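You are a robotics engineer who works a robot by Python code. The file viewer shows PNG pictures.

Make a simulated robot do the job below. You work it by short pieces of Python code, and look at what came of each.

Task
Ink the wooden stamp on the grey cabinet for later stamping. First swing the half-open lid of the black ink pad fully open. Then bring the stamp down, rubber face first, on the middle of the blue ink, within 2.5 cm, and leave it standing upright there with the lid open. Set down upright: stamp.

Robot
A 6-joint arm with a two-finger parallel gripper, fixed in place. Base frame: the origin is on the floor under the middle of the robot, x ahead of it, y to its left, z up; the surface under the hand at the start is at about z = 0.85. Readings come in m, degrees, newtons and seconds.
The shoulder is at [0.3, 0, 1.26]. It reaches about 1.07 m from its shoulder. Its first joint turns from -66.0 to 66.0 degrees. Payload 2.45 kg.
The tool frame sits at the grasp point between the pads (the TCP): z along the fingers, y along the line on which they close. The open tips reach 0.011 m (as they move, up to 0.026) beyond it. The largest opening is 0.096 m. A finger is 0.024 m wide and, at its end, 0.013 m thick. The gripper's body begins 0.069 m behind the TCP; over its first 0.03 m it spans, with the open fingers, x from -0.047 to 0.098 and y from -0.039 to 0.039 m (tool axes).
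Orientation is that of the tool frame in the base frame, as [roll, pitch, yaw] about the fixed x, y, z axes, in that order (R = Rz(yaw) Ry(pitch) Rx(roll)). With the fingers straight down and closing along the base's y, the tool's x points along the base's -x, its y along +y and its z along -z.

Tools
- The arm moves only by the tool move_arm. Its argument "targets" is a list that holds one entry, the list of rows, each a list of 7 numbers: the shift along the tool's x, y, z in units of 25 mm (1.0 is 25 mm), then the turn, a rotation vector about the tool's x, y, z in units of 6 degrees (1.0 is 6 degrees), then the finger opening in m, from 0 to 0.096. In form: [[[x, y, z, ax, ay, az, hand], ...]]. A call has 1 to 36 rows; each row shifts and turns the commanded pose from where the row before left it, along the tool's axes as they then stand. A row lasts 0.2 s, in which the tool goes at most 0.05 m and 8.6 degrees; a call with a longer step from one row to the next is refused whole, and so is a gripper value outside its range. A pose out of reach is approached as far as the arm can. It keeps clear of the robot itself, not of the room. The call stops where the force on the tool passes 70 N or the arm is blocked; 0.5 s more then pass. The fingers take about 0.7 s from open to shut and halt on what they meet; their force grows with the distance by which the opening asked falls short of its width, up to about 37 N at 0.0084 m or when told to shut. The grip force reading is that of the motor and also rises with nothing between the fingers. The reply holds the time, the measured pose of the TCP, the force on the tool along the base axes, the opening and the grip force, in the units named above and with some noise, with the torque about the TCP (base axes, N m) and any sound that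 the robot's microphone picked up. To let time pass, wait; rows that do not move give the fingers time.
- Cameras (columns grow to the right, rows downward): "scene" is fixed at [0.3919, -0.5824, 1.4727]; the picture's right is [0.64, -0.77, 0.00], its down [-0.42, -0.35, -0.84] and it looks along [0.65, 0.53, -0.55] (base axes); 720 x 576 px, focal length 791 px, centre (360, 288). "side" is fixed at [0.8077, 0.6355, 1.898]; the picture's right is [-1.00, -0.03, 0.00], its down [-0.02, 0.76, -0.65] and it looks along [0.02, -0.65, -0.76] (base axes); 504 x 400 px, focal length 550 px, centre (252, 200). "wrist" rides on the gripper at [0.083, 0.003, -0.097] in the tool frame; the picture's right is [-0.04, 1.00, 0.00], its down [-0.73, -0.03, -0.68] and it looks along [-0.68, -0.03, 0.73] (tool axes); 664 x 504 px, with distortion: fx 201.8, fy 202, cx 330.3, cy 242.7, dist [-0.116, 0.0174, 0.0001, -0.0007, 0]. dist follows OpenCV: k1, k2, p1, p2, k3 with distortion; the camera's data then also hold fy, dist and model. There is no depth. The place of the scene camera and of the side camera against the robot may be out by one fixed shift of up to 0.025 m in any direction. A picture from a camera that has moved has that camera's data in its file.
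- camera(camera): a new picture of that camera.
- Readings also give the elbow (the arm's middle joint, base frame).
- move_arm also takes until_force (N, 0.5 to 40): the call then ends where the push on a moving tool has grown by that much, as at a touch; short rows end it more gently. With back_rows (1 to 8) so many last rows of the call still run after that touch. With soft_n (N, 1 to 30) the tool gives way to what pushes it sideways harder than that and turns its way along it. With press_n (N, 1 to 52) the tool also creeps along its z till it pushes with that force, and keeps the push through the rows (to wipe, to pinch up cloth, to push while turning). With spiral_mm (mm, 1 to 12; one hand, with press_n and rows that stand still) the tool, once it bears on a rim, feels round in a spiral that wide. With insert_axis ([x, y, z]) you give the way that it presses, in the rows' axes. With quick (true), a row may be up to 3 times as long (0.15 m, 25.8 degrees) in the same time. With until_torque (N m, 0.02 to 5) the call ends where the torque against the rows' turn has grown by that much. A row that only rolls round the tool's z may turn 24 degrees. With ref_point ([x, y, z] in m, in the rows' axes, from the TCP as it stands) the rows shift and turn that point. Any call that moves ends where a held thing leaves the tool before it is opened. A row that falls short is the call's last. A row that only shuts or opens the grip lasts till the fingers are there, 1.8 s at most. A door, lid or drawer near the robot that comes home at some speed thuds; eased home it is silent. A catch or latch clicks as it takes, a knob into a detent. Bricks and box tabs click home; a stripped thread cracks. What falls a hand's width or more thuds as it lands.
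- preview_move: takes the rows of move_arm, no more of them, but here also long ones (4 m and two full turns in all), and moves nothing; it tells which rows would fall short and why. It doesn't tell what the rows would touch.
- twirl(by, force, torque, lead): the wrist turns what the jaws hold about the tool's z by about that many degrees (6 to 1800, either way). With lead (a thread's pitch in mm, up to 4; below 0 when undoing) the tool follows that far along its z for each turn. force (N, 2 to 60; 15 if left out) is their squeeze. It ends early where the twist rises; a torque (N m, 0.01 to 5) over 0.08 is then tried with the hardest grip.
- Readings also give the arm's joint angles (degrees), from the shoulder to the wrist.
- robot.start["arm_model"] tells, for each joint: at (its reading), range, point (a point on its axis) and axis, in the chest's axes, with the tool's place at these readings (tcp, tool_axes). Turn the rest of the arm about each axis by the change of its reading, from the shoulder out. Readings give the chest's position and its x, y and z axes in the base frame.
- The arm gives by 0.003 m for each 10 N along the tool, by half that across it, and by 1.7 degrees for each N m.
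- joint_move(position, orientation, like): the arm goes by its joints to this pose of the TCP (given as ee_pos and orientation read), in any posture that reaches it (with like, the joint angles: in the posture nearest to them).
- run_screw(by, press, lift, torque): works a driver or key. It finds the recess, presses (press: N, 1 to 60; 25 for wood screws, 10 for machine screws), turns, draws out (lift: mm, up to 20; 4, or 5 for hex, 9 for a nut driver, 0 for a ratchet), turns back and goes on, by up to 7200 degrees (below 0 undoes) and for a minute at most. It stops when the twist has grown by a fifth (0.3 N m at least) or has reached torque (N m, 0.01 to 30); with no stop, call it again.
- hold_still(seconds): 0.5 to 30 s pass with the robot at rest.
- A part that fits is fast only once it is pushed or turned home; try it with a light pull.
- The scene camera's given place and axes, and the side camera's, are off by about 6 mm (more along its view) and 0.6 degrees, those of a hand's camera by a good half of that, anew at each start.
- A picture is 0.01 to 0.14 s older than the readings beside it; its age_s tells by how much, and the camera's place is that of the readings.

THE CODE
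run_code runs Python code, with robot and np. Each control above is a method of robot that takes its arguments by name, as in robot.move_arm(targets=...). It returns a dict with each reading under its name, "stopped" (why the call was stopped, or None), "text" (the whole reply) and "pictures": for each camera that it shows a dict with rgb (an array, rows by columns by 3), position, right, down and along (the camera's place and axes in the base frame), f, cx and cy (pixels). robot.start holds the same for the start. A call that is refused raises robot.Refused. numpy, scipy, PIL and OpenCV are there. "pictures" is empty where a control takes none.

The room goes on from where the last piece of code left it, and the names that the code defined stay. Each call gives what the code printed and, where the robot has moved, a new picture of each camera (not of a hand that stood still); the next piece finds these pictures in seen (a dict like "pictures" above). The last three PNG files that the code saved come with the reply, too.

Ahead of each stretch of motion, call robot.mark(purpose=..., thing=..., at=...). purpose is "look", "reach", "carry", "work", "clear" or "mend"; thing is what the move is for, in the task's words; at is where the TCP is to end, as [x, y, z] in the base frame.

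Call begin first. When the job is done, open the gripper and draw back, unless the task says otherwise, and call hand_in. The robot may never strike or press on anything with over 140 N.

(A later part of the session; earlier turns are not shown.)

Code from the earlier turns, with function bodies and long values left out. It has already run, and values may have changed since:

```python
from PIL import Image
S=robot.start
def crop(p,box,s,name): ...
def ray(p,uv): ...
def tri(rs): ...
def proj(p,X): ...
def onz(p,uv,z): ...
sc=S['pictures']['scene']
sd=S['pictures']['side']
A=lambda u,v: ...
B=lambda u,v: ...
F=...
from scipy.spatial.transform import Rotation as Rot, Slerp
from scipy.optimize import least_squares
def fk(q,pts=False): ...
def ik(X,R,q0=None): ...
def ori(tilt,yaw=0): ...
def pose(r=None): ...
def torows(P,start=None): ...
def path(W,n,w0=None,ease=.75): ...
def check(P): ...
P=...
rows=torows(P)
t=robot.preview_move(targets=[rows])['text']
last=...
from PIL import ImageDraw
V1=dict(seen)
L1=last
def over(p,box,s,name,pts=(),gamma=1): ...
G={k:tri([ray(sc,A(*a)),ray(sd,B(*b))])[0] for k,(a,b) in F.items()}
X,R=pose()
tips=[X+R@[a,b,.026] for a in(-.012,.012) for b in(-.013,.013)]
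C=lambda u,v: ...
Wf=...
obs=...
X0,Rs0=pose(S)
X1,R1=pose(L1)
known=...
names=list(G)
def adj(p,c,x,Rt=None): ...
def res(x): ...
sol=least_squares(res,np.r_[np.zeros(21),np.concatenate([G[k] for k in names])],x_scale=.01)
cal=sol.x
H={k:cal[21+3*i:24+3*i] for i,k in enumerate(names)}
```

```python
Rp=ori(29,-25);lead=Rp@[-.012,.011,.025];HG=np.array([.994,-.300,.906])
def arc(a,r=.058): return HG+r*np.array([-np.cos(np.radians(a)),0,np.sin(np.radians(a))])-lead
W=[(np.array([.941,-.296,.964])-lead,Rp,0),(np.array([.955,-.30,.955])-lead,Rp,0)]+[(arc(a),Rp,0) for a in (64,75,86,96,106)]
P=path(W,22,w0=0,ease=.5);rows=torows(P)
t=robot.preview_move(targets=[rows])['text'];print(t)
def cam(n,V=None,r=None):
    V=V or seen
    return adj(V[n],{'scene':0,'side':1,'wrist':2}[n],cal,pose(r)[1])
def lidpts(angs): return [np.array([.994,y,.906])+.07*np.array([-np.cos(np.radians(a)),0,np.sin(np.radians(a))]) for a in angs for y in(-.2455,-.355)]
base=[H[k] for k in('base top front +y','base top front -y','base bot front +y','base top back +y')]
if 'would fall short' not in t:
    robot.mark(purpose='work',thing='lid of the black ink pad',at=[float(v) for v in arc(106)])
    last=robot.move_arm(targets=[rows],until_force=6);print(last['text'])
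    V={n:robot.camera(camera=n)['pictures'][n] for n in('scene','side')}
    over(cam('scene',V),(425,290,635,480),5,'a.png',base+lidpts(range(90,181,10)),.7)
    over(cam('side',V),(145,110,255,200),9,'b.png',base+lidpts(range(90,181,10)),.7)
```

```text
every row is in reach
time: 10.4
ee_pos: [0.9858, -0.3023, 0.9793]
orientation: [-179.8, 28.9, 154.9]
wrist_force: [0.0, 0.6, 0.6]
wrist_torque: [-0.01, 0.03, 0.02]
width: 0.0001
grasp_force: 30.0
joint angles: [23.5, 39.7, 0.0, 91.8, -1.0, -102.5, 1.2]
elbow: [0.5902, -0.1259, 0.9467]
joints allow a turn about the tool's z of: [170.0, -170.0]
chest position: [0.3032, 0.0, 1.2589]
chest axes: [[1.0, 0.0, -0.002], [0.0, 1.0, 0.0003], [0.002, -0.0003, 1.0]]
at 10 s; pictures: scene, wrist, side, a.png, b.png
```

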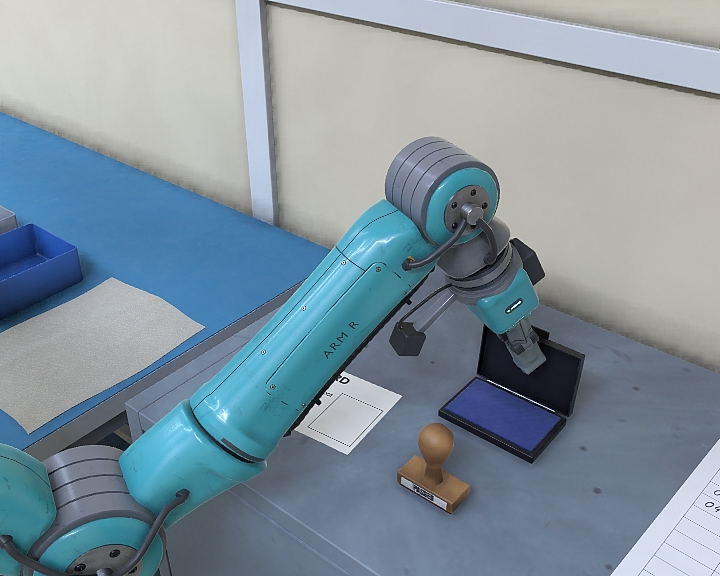

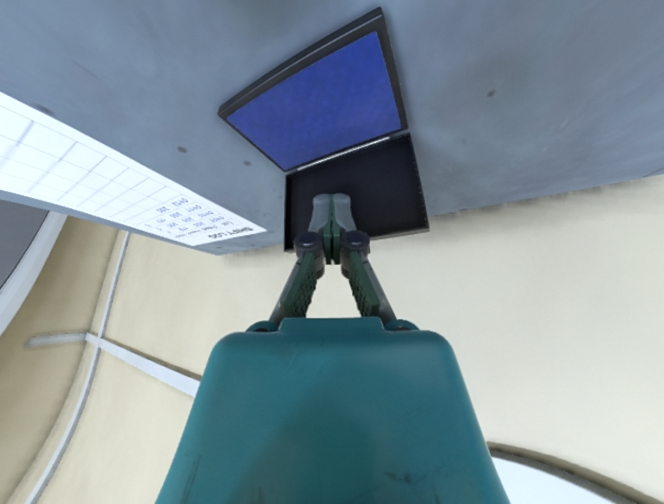

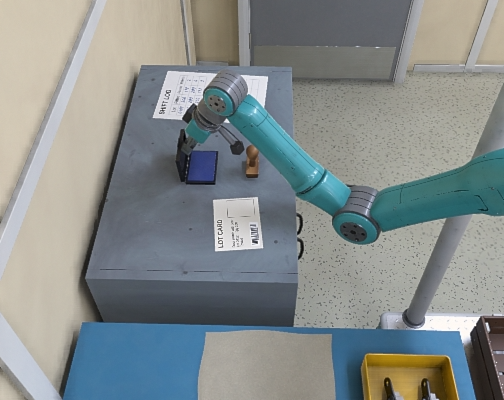

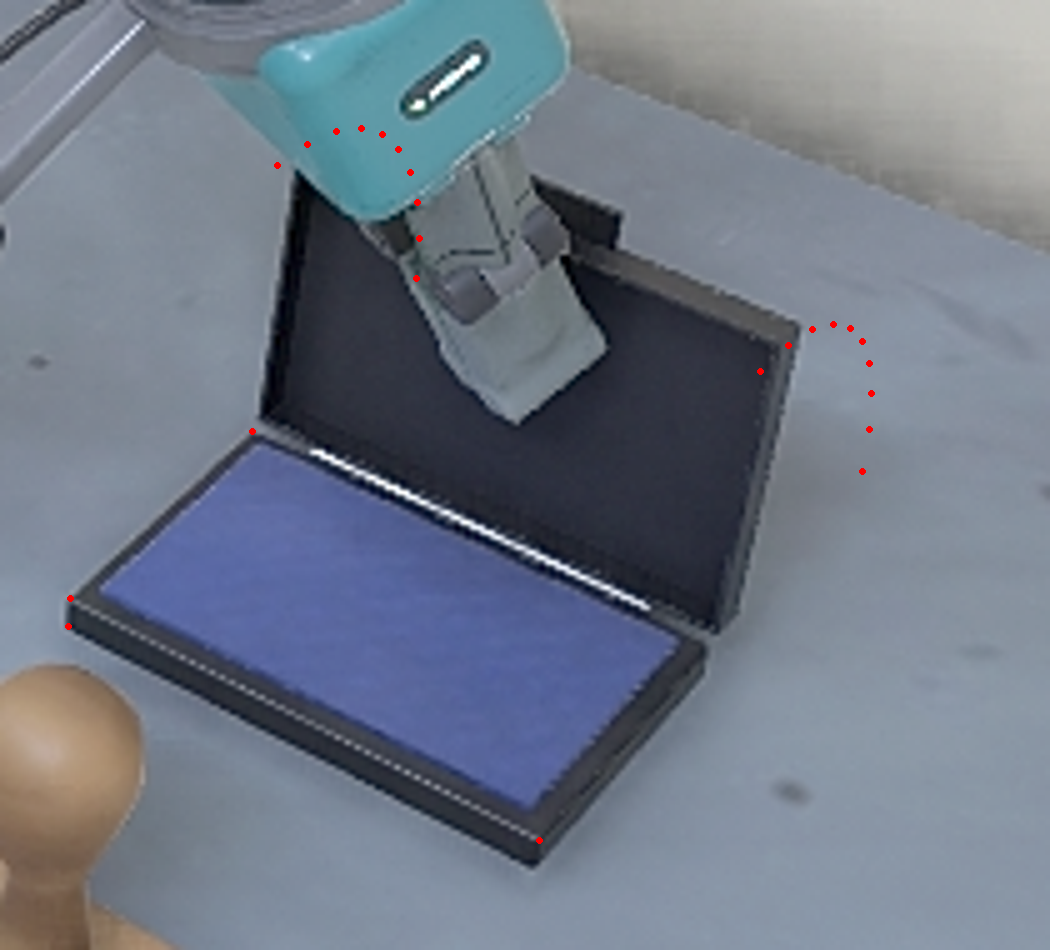

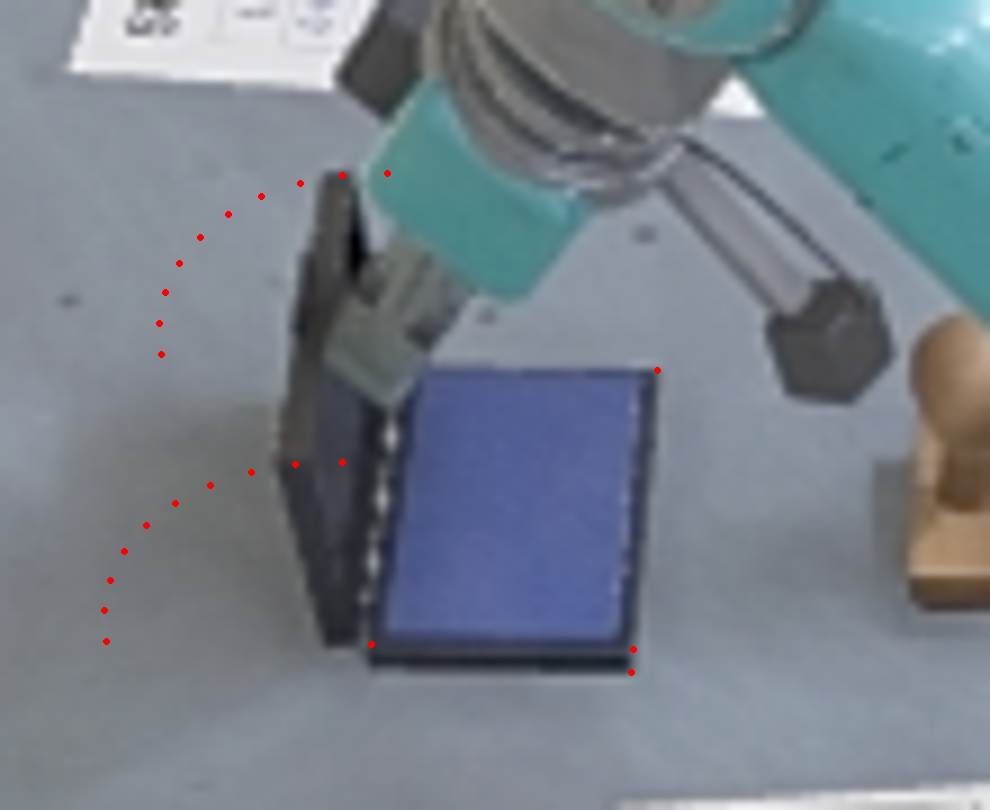

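```python
def push(angs,n):
    global last,V
    P=path([(arc(a),Rp,0) for a in angs],n,w0=0,ease=.3);rows=torows(P)
    robot.mark(purpose='work',thing='lid of the black ink pad',at=[float(v) for v in arc(angs[-1])])
    last=robot.move_arm(targets=[rows],until_force=3);print(last['text'])
    V={n:robot.camera(camera=n)['pictures'][n] for n in('scene','side')}
    over(cam('scene',V),(425,290,635,480),5,'a.png',base+lidpts(range(90,181,10)),.7)
    over(cam('side',V),(145,110,255,200),9,'b.png',base+lidpts(range(90,181,10)),.7)
V2=dict(seen);L2=last
HG=np.array([.995,-.301,.907])
push([115,125],7)
```

```text
time: 12.2
ee_pos: [1.0023, -0.3002, 0.9697]
orientation: [-179.8, 28.9, 154.9]
wrist_force: [0.1, 0.4, 0.3]
wrist_torque: [0.02, 0.01, 0.04]
width: 0.0001
grasp_force: 29.9
joint angles: [22.8, 40.7, 0.0, 88.3, -1.3, -100.0, 1.8]
elbow: [0.5951, -0.1244, 0.9507]
joints allow a turn about the tool's z of: [170.0, -170.0]
chest position: [0.3032, 0.0, 1.2589]
chest axes: [[1.0, 0.0, -0.002], [0.0, 1.0, 0.0003], [0.002, -0.0003, 1.0]]
at 12 s; pictures: scene, wrist, side, a.png, b.png
```

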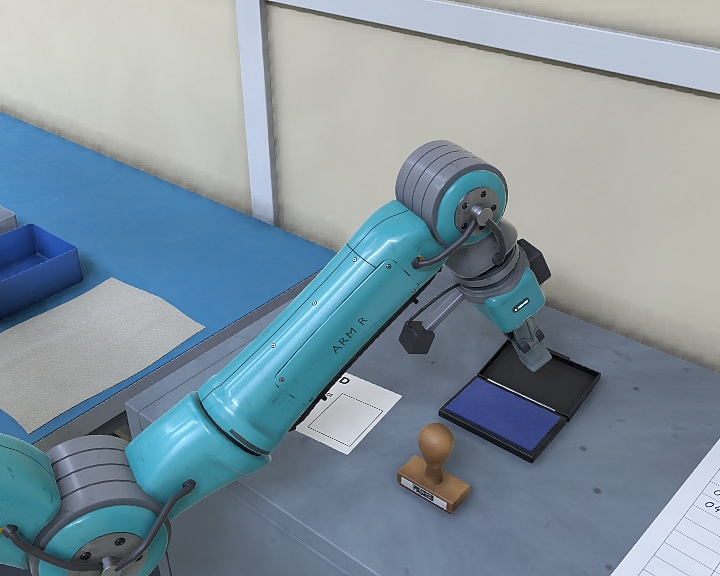

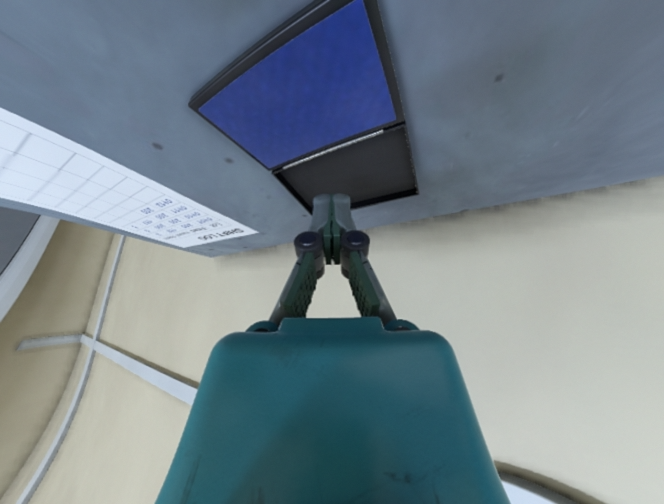

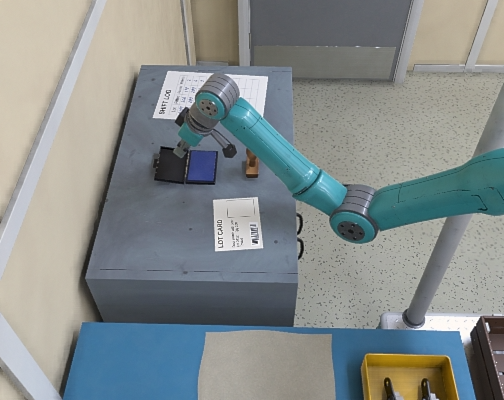

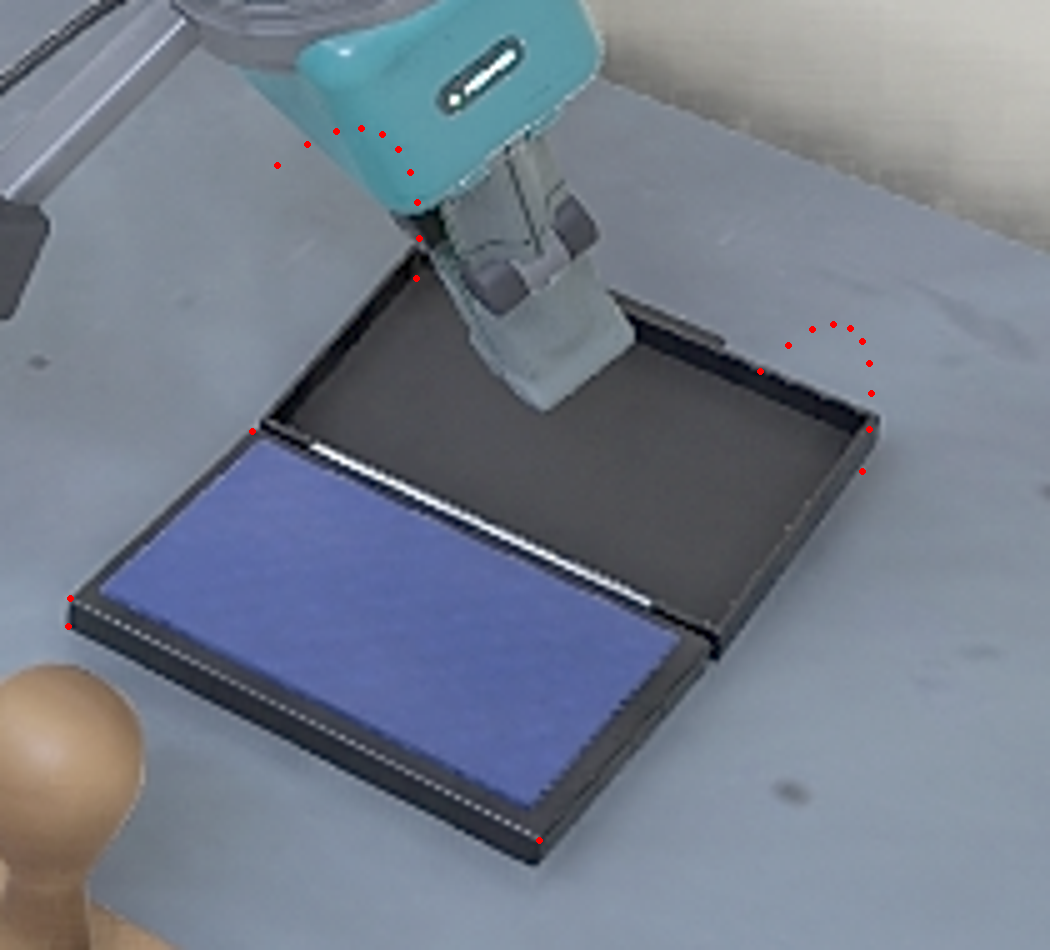

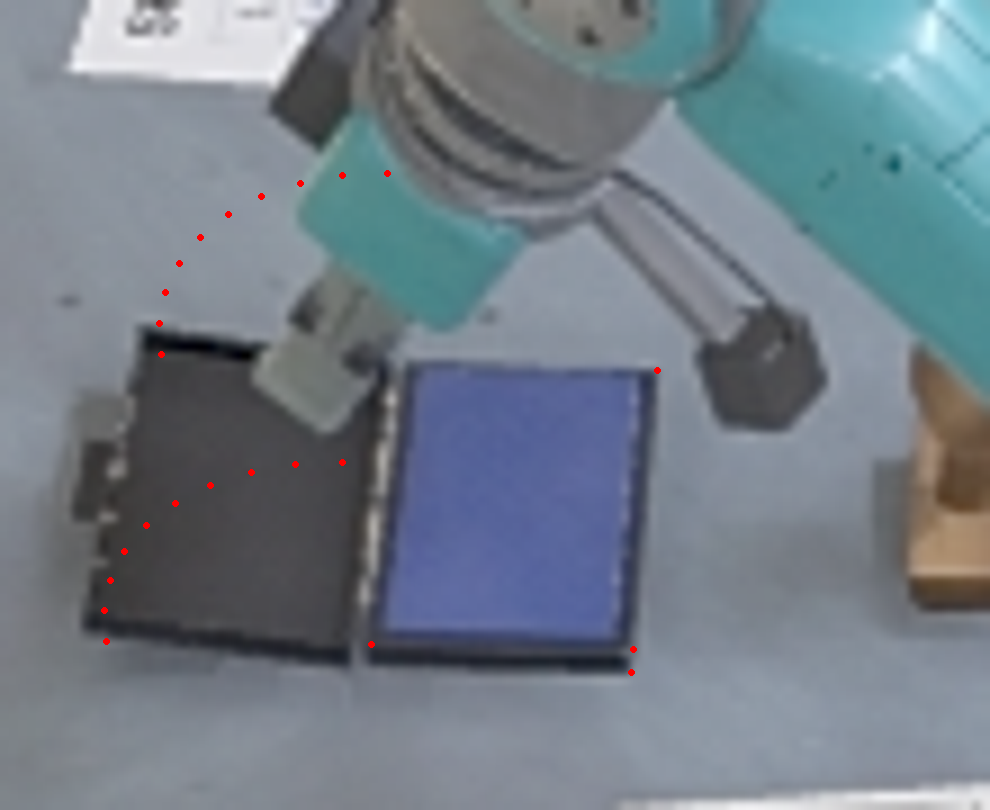

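```python
V3=dict(seen);L3=last
def avg(n,k=4):
    ps=[robot.camera(camera=n)['pictures'][n] for _ in range(k)]
    p=dict(ps[0]);p['rgb']=np.mean([np.asarray(q['rgb'],float) for q in ps],0);return p
V={n:avg(n) for n in('scene','side','wrist')}
over(cam('scene',V),(500,350,620,470),9,'a.png',[],.6)
over(cam('side',V),(145,135,225,195),13,'b.png',[],.6)
over(cam('wrist',V),(170,0,440,240),4,'c.png',base+lidpts([170,180]),.7)
```

```text
at 12 s; pictures: a.png, b.png, c.png
```

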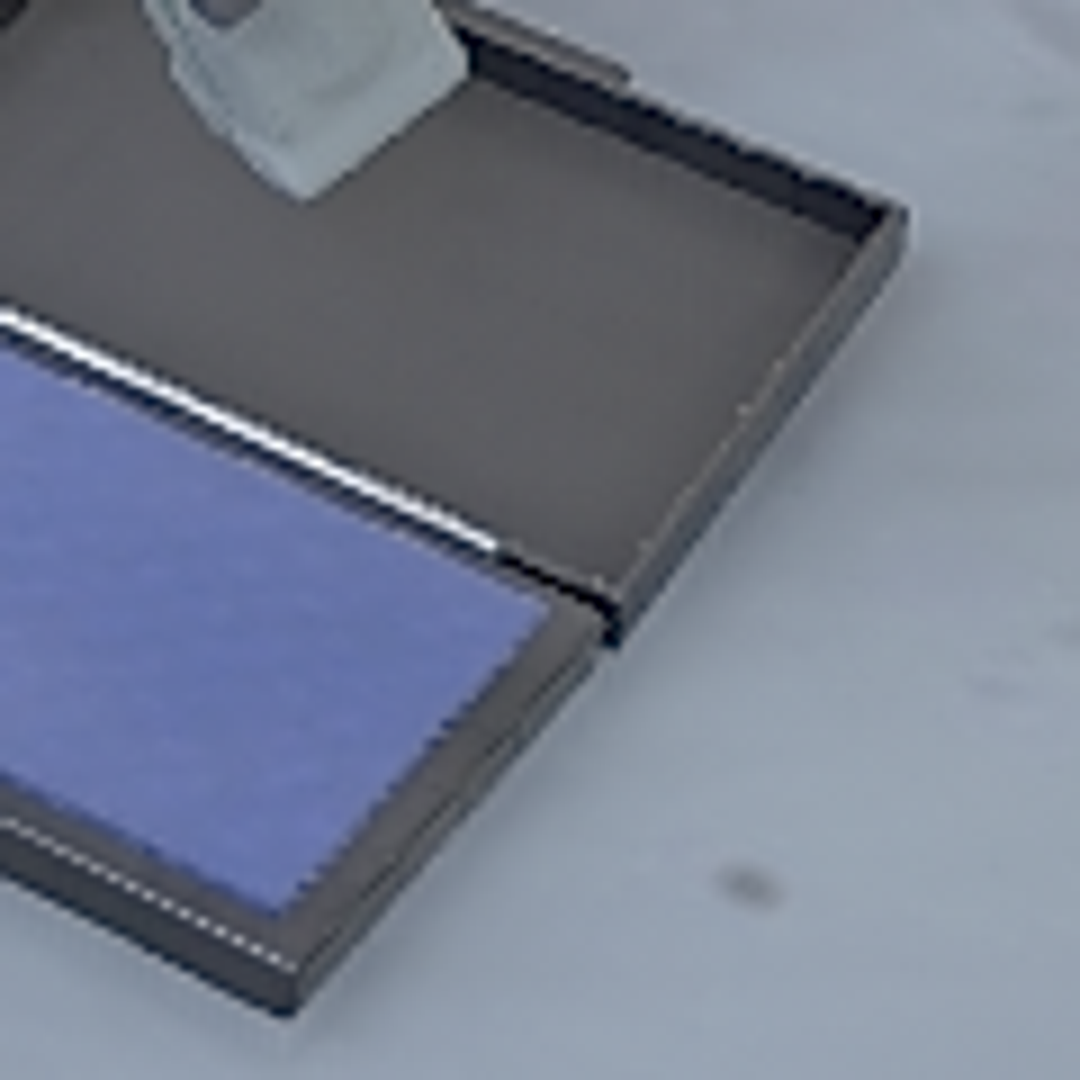

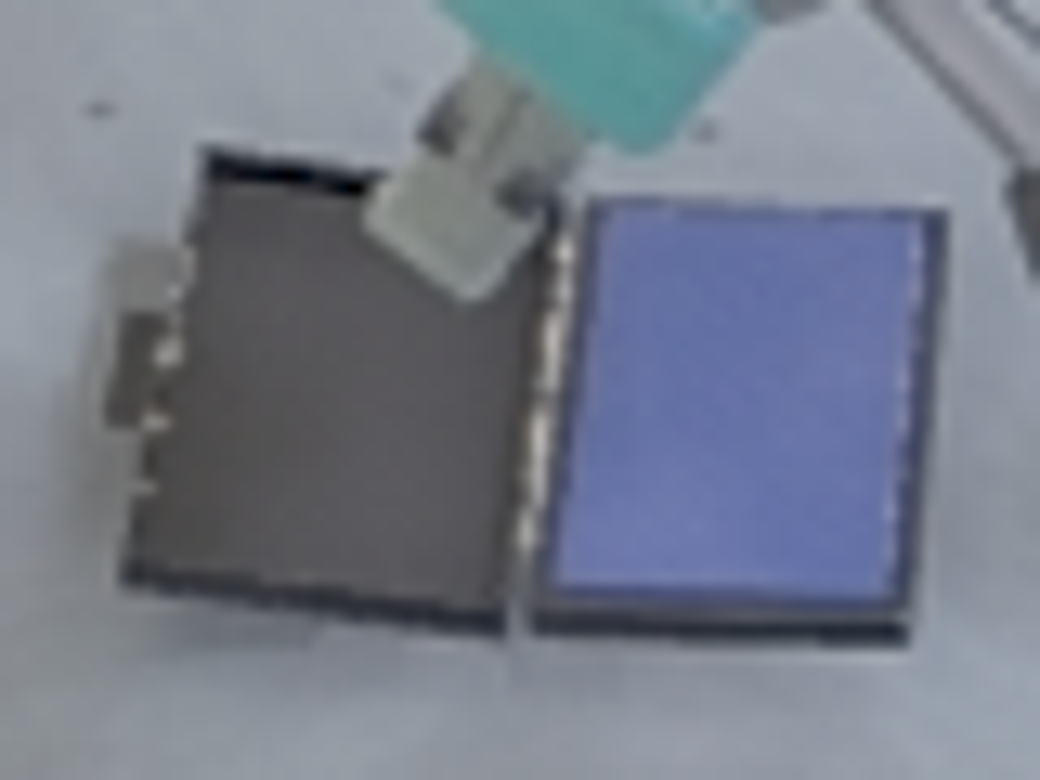

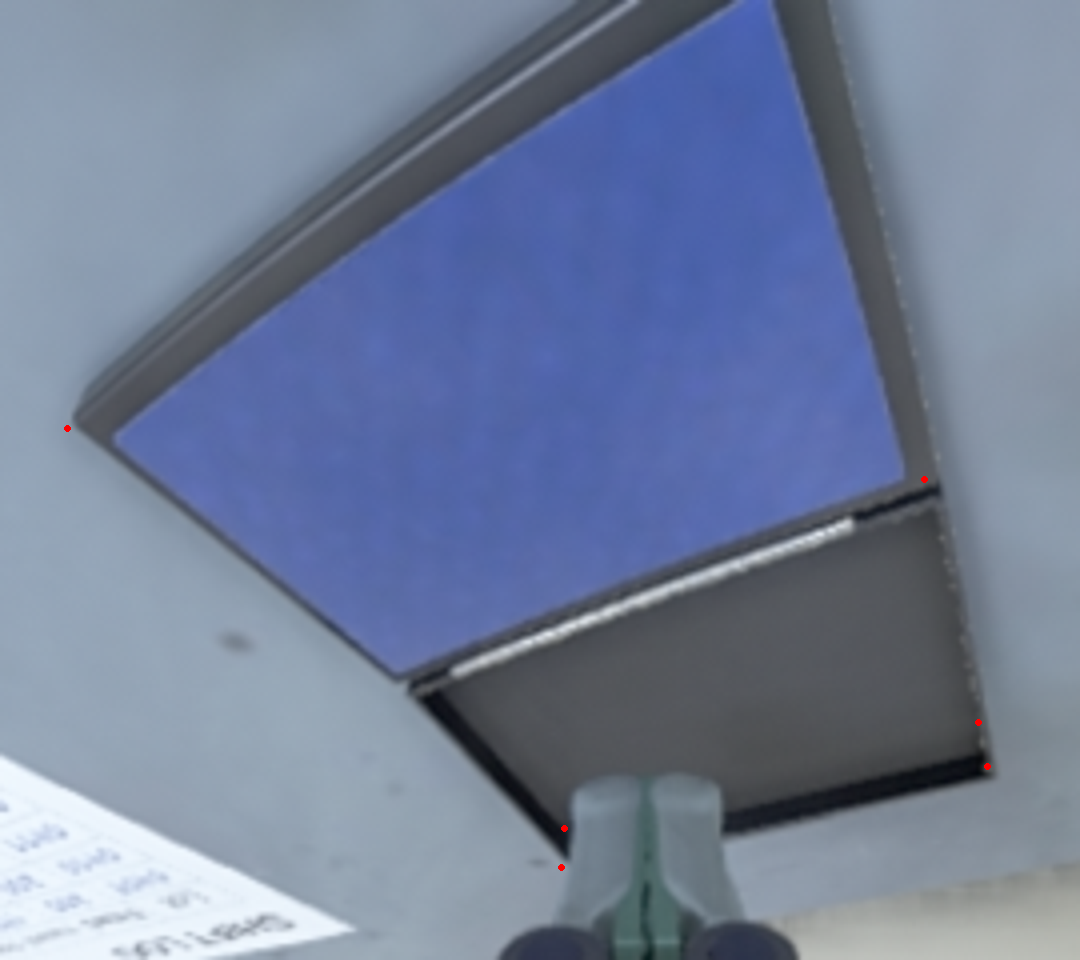

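```python
a_=lambda u,v:(500+u/9,350+v/9); b_=lambda u,v:(145+u/13,135+v/13); c_=lambda u,v:(170+u/4,v/4); d_=lambda u,v:(425+u/5,290+v/5)
cs,cd,cw=[cam(n,V) for n in('scene','side','wrist')]
Q={'lid far -y':[(cs,a_(908,207)),(cd,b_(202,145))],
'lid far +y':[(cs,d_(418,245)),(cd,b_(122,565)),(cw,c_(996,777))],
'lid hinge -y':[(cs,a_(618,597)),(cd,b_(558,198)),(cw,c_(405,693))],
'lid hinge +y':[(cs,d_(260,421)),(cd,b_(507,610)),(cw,c_(944,500))],
'ink back -y':[(cs,a_(551,604)),(cd,b_(605,207)),(cw,c_(400,675))],
'ink back +y':[(cs,d_(258,437)),(cd,b_(552,590)),(cw,c_(906,476))],
'ink front -y':[(cs,a_(280,914)),(cd,b_(922,215)),(cw,c_(113,438))],
'ink front +y':[(cs,d_(100,590)),(cd,b_(890,595))]}
for k,o in Q.items():print(k,*tri([ray(*x) for x in o]),tri([ray(*x) for x in o[:2]])[0])
box=(430,360,590,475)
ims=[Image.fromarray(((np.asarray(p['rgb'],float)/255)**.6*255).astype(np.uint8)).crop(box).resize((960,690),Image.BICUBIC) for p in (V2['scene'],V['scene'])]
Image.fromarray(np.vstack(ims)).save('a.png')
```

```text
lid far -y [ 1.0686 -0.3544  0.918 ] [0.0004, 0.0004] [ 1.0686 -0.3544  0.918 ]
lid far +y [ 1.0672 -0.2442  0.9164] [0.0029, 0.001, 0.002] [ 1.0671 -0.2446  0.9148]
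lid hinge -y [ 0.9996 -0.3544  0.9046] [0.0005, 0.001, 0.001] [ 1.     -0.3542  0.9049]
lid hinge +y [ 0.9981 -0.2446  0.9059] [0.0006, 0.0005, 0.0007] [ 0.9981 -0.2452  0.9056]
ink back -y [ 0.9909 -0.3494  0.9072] [0.0002, 0.0007, 0.0008] [ 0.9905 -0.3498  0.9076]
ink back +y [ 0.9902 -0.2489  0.9076] [0.0003, 0.0001, 0.0003] [ 0.9903 -0.249   0.9077]
ink front -y [ 0.9289 -0.3497  0.9062] [0.0002, 0.0008, 0.0009] [ 0.9288 -0.35    0.9068]
ink front +y [ 0.9279 -0.2501  0.9071] [0.0002, 0.0002] [ 0.9279 -0.2501  0.9071]
at 12 s; pictures: a.png
```

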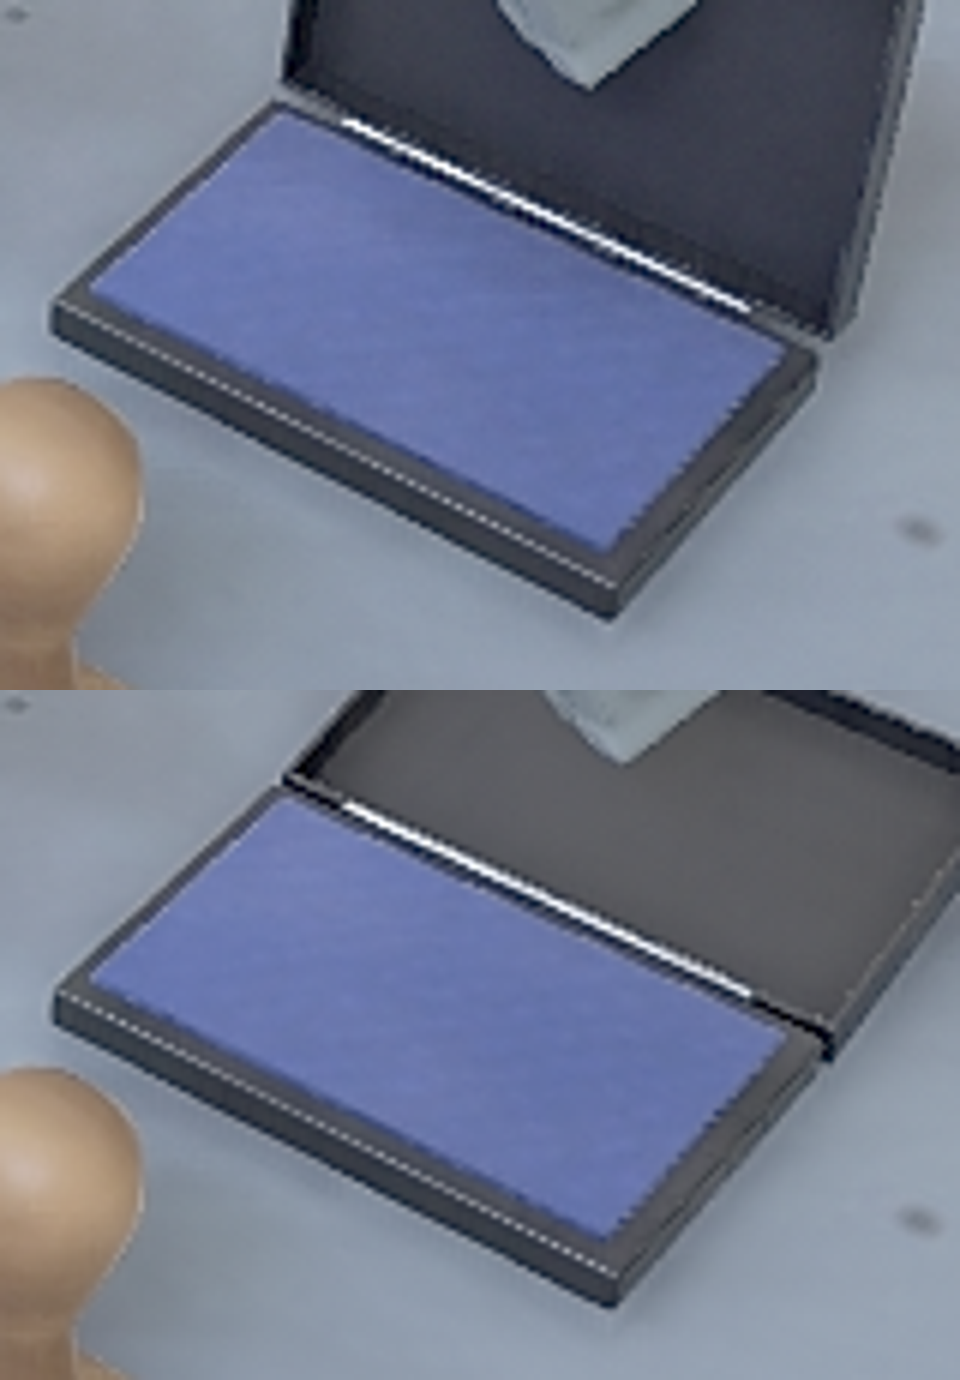

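```python
T=[1.033,-.300,.9285]
P=path([((1.021,-.300,.953),Rp,0),(T,Rp,0)],12,w0=0,ease=.5);rows=torows(P)
robot.mark(purpose='work',thing='lid of the black ink pad',at=T)
last=robot.move_arm(targets=[rows],until_force=2.5);print(last['text'])
V={n:avg(n,2) for n in('scene','side')}
over(cam('scene',V),(425,290,635,480),5,'a.png',base+lidpts([170,180]),.7)
over(cam('side',V),(145,110,255,200),9,'b.png',base+lidpts([170,180]),.7)
```

```text
time: 15.6
ee_pos: [1.0323, -0.3, 0.9281]
orientation: [179.7, 29.1, 155.2]
wrist_force: [0.5, -0.7, 2.0]
wrist_torque: [0.02, -0.02, 0.02]
width: 0.0001
grasp_force: 31.0
joint angles: [22.0, 41.2, 0.0, 80.5, -1.0, -92.5, 2.4]
elbow: [0.6009, -0.1213, 0.9502]
joints allow a turn about the tool's z of: [170.0, -170.0]
chest position: [0.3032, 0.0, 1.2589]
chest axes: [[1.0, 0.0, -0.002], [0.0, 1.0, 0.0003], [0.002, -0.0003, 1.0]]
stopped in row 12: the force on the tool changed by as much as was asked; the commanded pose now lies on the row's line, as far along as the tool got
at 16 s; pictures: scene, wrist, side, a.png, b.png
```

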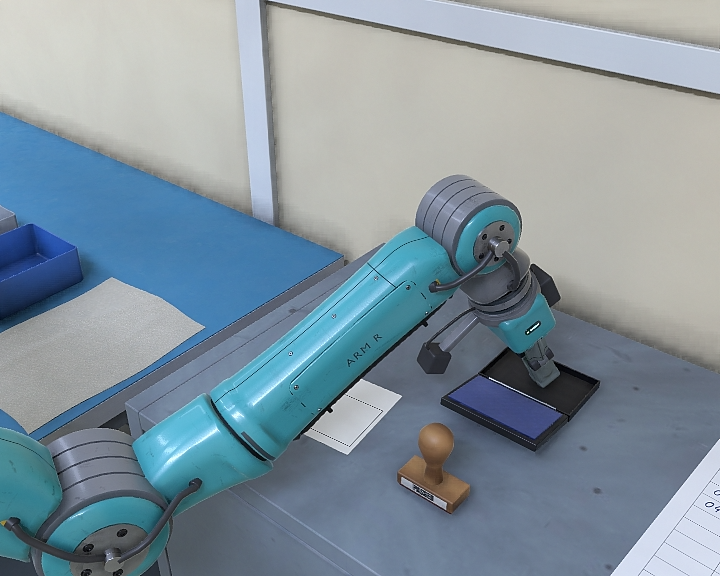

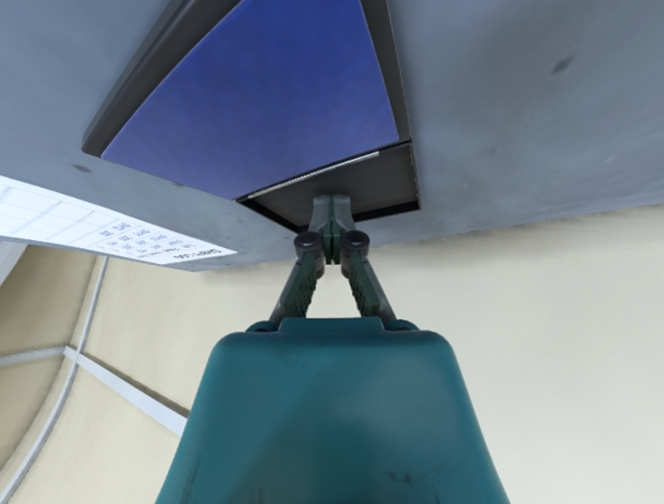

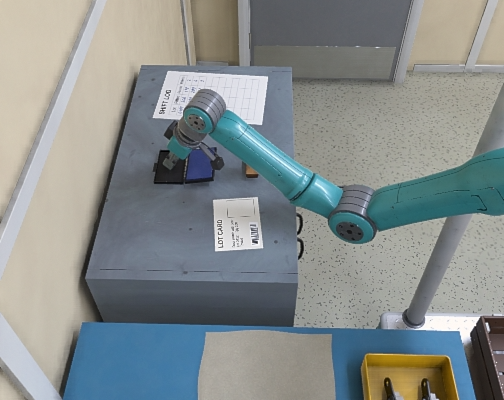

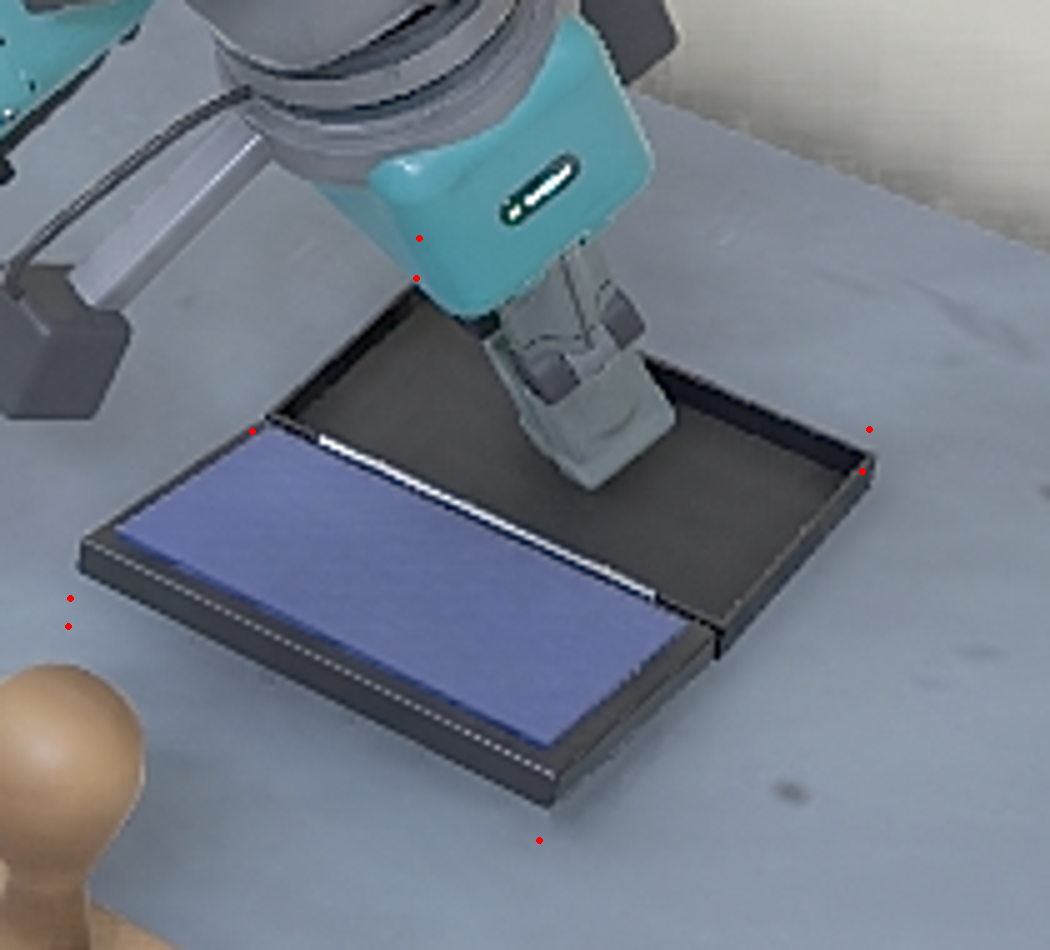

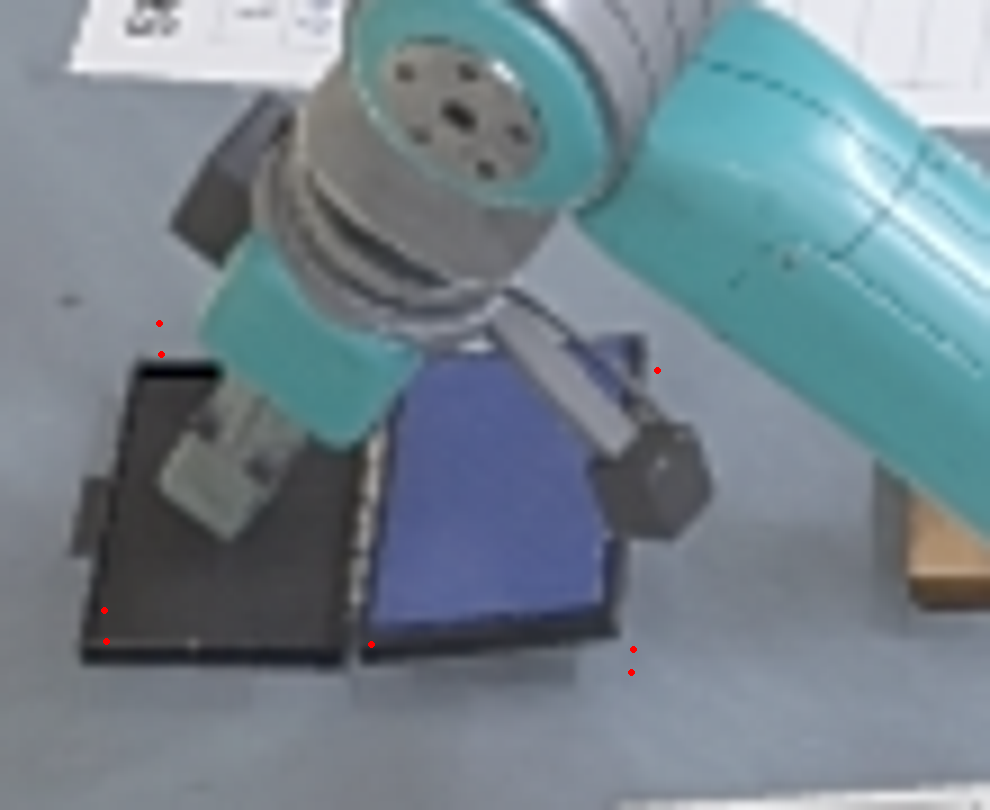

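```python
Rg=ori(35,-25);K=np.array([.8346,-.3002,.961]);Tg=K-.004*Rg[:,2]
X,R=pose()
P0=[(X+[0,0,dz],R,0) for dz in(.001,.002,.0035,.005,.007,.010)]
keep=last;last=dict(last);last['ee_pos']=P0[-1][0]
P=P0+path([((1.022,-.30,.97),ori(30,-25),.0),((.96,-.30,1.005),ori(32,-25),.04),((.87,-.304,1.005),ori(35,-25),.066),((.838,-.301,.988),Rg,.066),(Tg,Rg,.066)],18,w0=0)
last=keep
rows=torows(P);t=robot.preview_move(targets=[rows])['text'];print(t)
if 'would fall short' not in t:
    robot.mark(purpose='reach',thing='wooden stamp',at=[float(v) for v in Tg])
    last=robot.move_arm(targets=[rows]);print(last['text'])
    V={n:avg(n,2) for n in('scene','side','wrist')}
    X,R=pose()
    over(cam('scene',V),(380,320,610,530),5,'a.png',base+lidpts([170])+[K],.7)
    over(cam('wrist',V),(200,40,460,300),4,'c.png',[K,X],.7)
```

```text
every row is in reach
time: 20.6
ee_pos: [0.8325, -0.2986, 0.9656]
orientation: [-180.0, 34.7, 154.9]
wrist_force: [0.1, 0.5, 0.9]
wrist_torque: [0.0, 0.02, 0.0]
width: 0.0659
grasp_force: 0.2
joint angles: [30.4, 22.4, 0.0, 119.5, 3.2, -107.2, -3.4]
elbow: [0.4777, -0.1034, 0.8623]
joints allow a turn about the tool's z of: [170.0, -160.0]
chest position: [0.303, 0.0, 1.259]
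chest axes: [[1.0, 0.0, -0.0018], [0.0, 1.0, 0.0003], [0.0018, -0.0003, 1.0]]
at 21 s; pictures: scene, wrist, side, a.png, c.png
```

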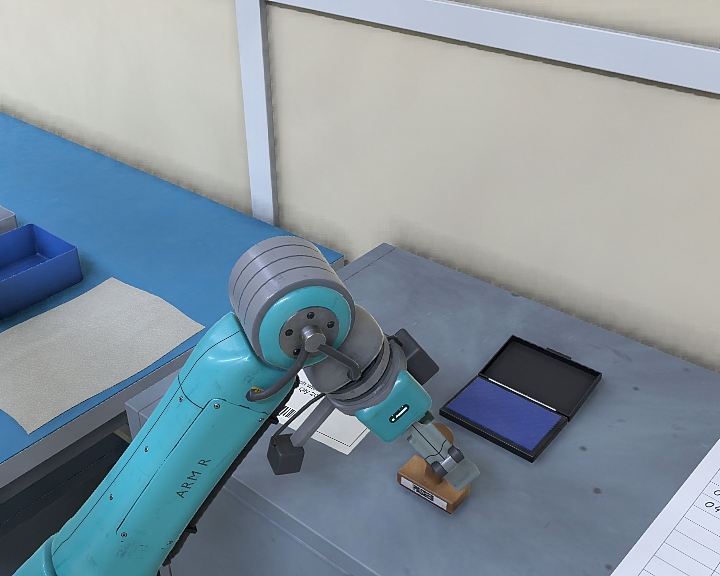

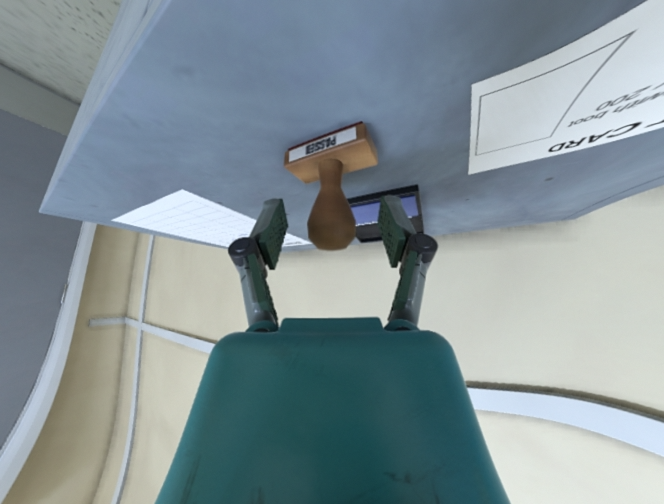

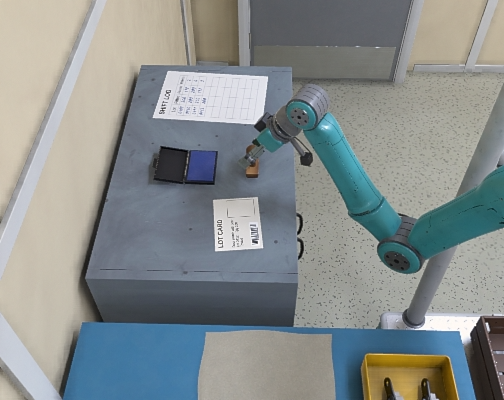

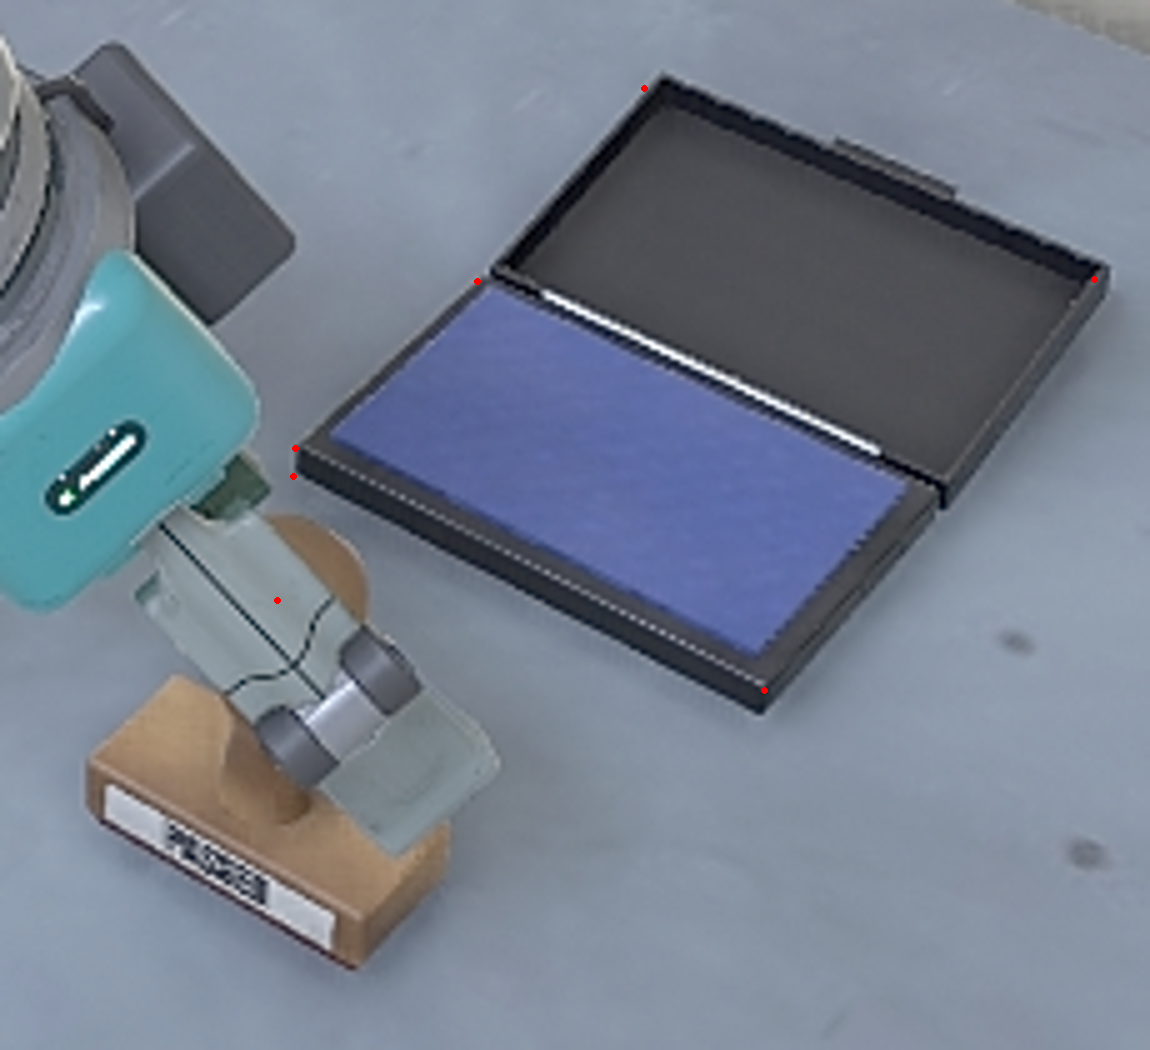

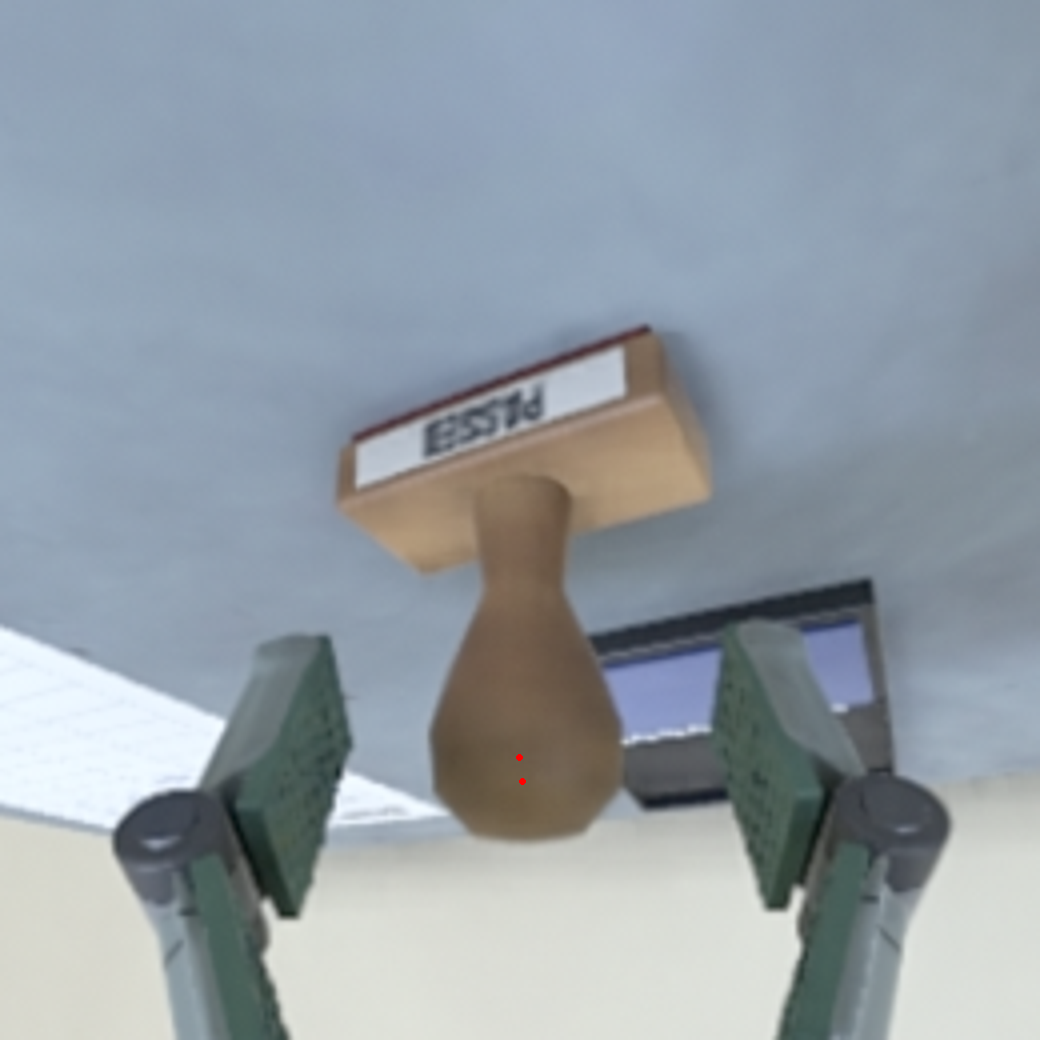

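```python
V4=V;L4=last
last=robot.move_arm(targets=[[[0,0,0,0,0,0,.024]]]);print(last['text'])
V={n:avg(n,2) for n in('scene','wrist')}
X,R=pose()
over(cam('scene',V),(380,320,610,530),5,'a.png',[K],.7)
over(cam('wrist',V),(200,40,460,300),4,'c.png',[K,X],.7)
```

```text
time: 21.8
ee_pos: [0.8326, -0.2986, 0.9653]
orientation: [-179.9, 34.8, 155.0]
wrist_force: [0.3, 0.4, -0.1]
mean force: [0.15, -0.08, 0.05]
wrist_torque: [0.0, -0.01, 0.02]
width: 0.0308
grasp_force: 22.0
joint angles: [30.4, 22.3, 0.0, 119.6, 3.1, -107.0, -3.6]
elbow: [0.4775, -0.1064, 0.8631]
joints allow a turn about the tool's z of: [170.0, -160.0]
chest position: [0.303, 0.0, 1.259]
chest axes: [[1.0, 0.0, -0.0018], [0.0, 1.0, 0.0003], [0.0018, -0.0003, 1.0]]
at 22 s; pictures: scene, wrist, side, a.png, c.png
```

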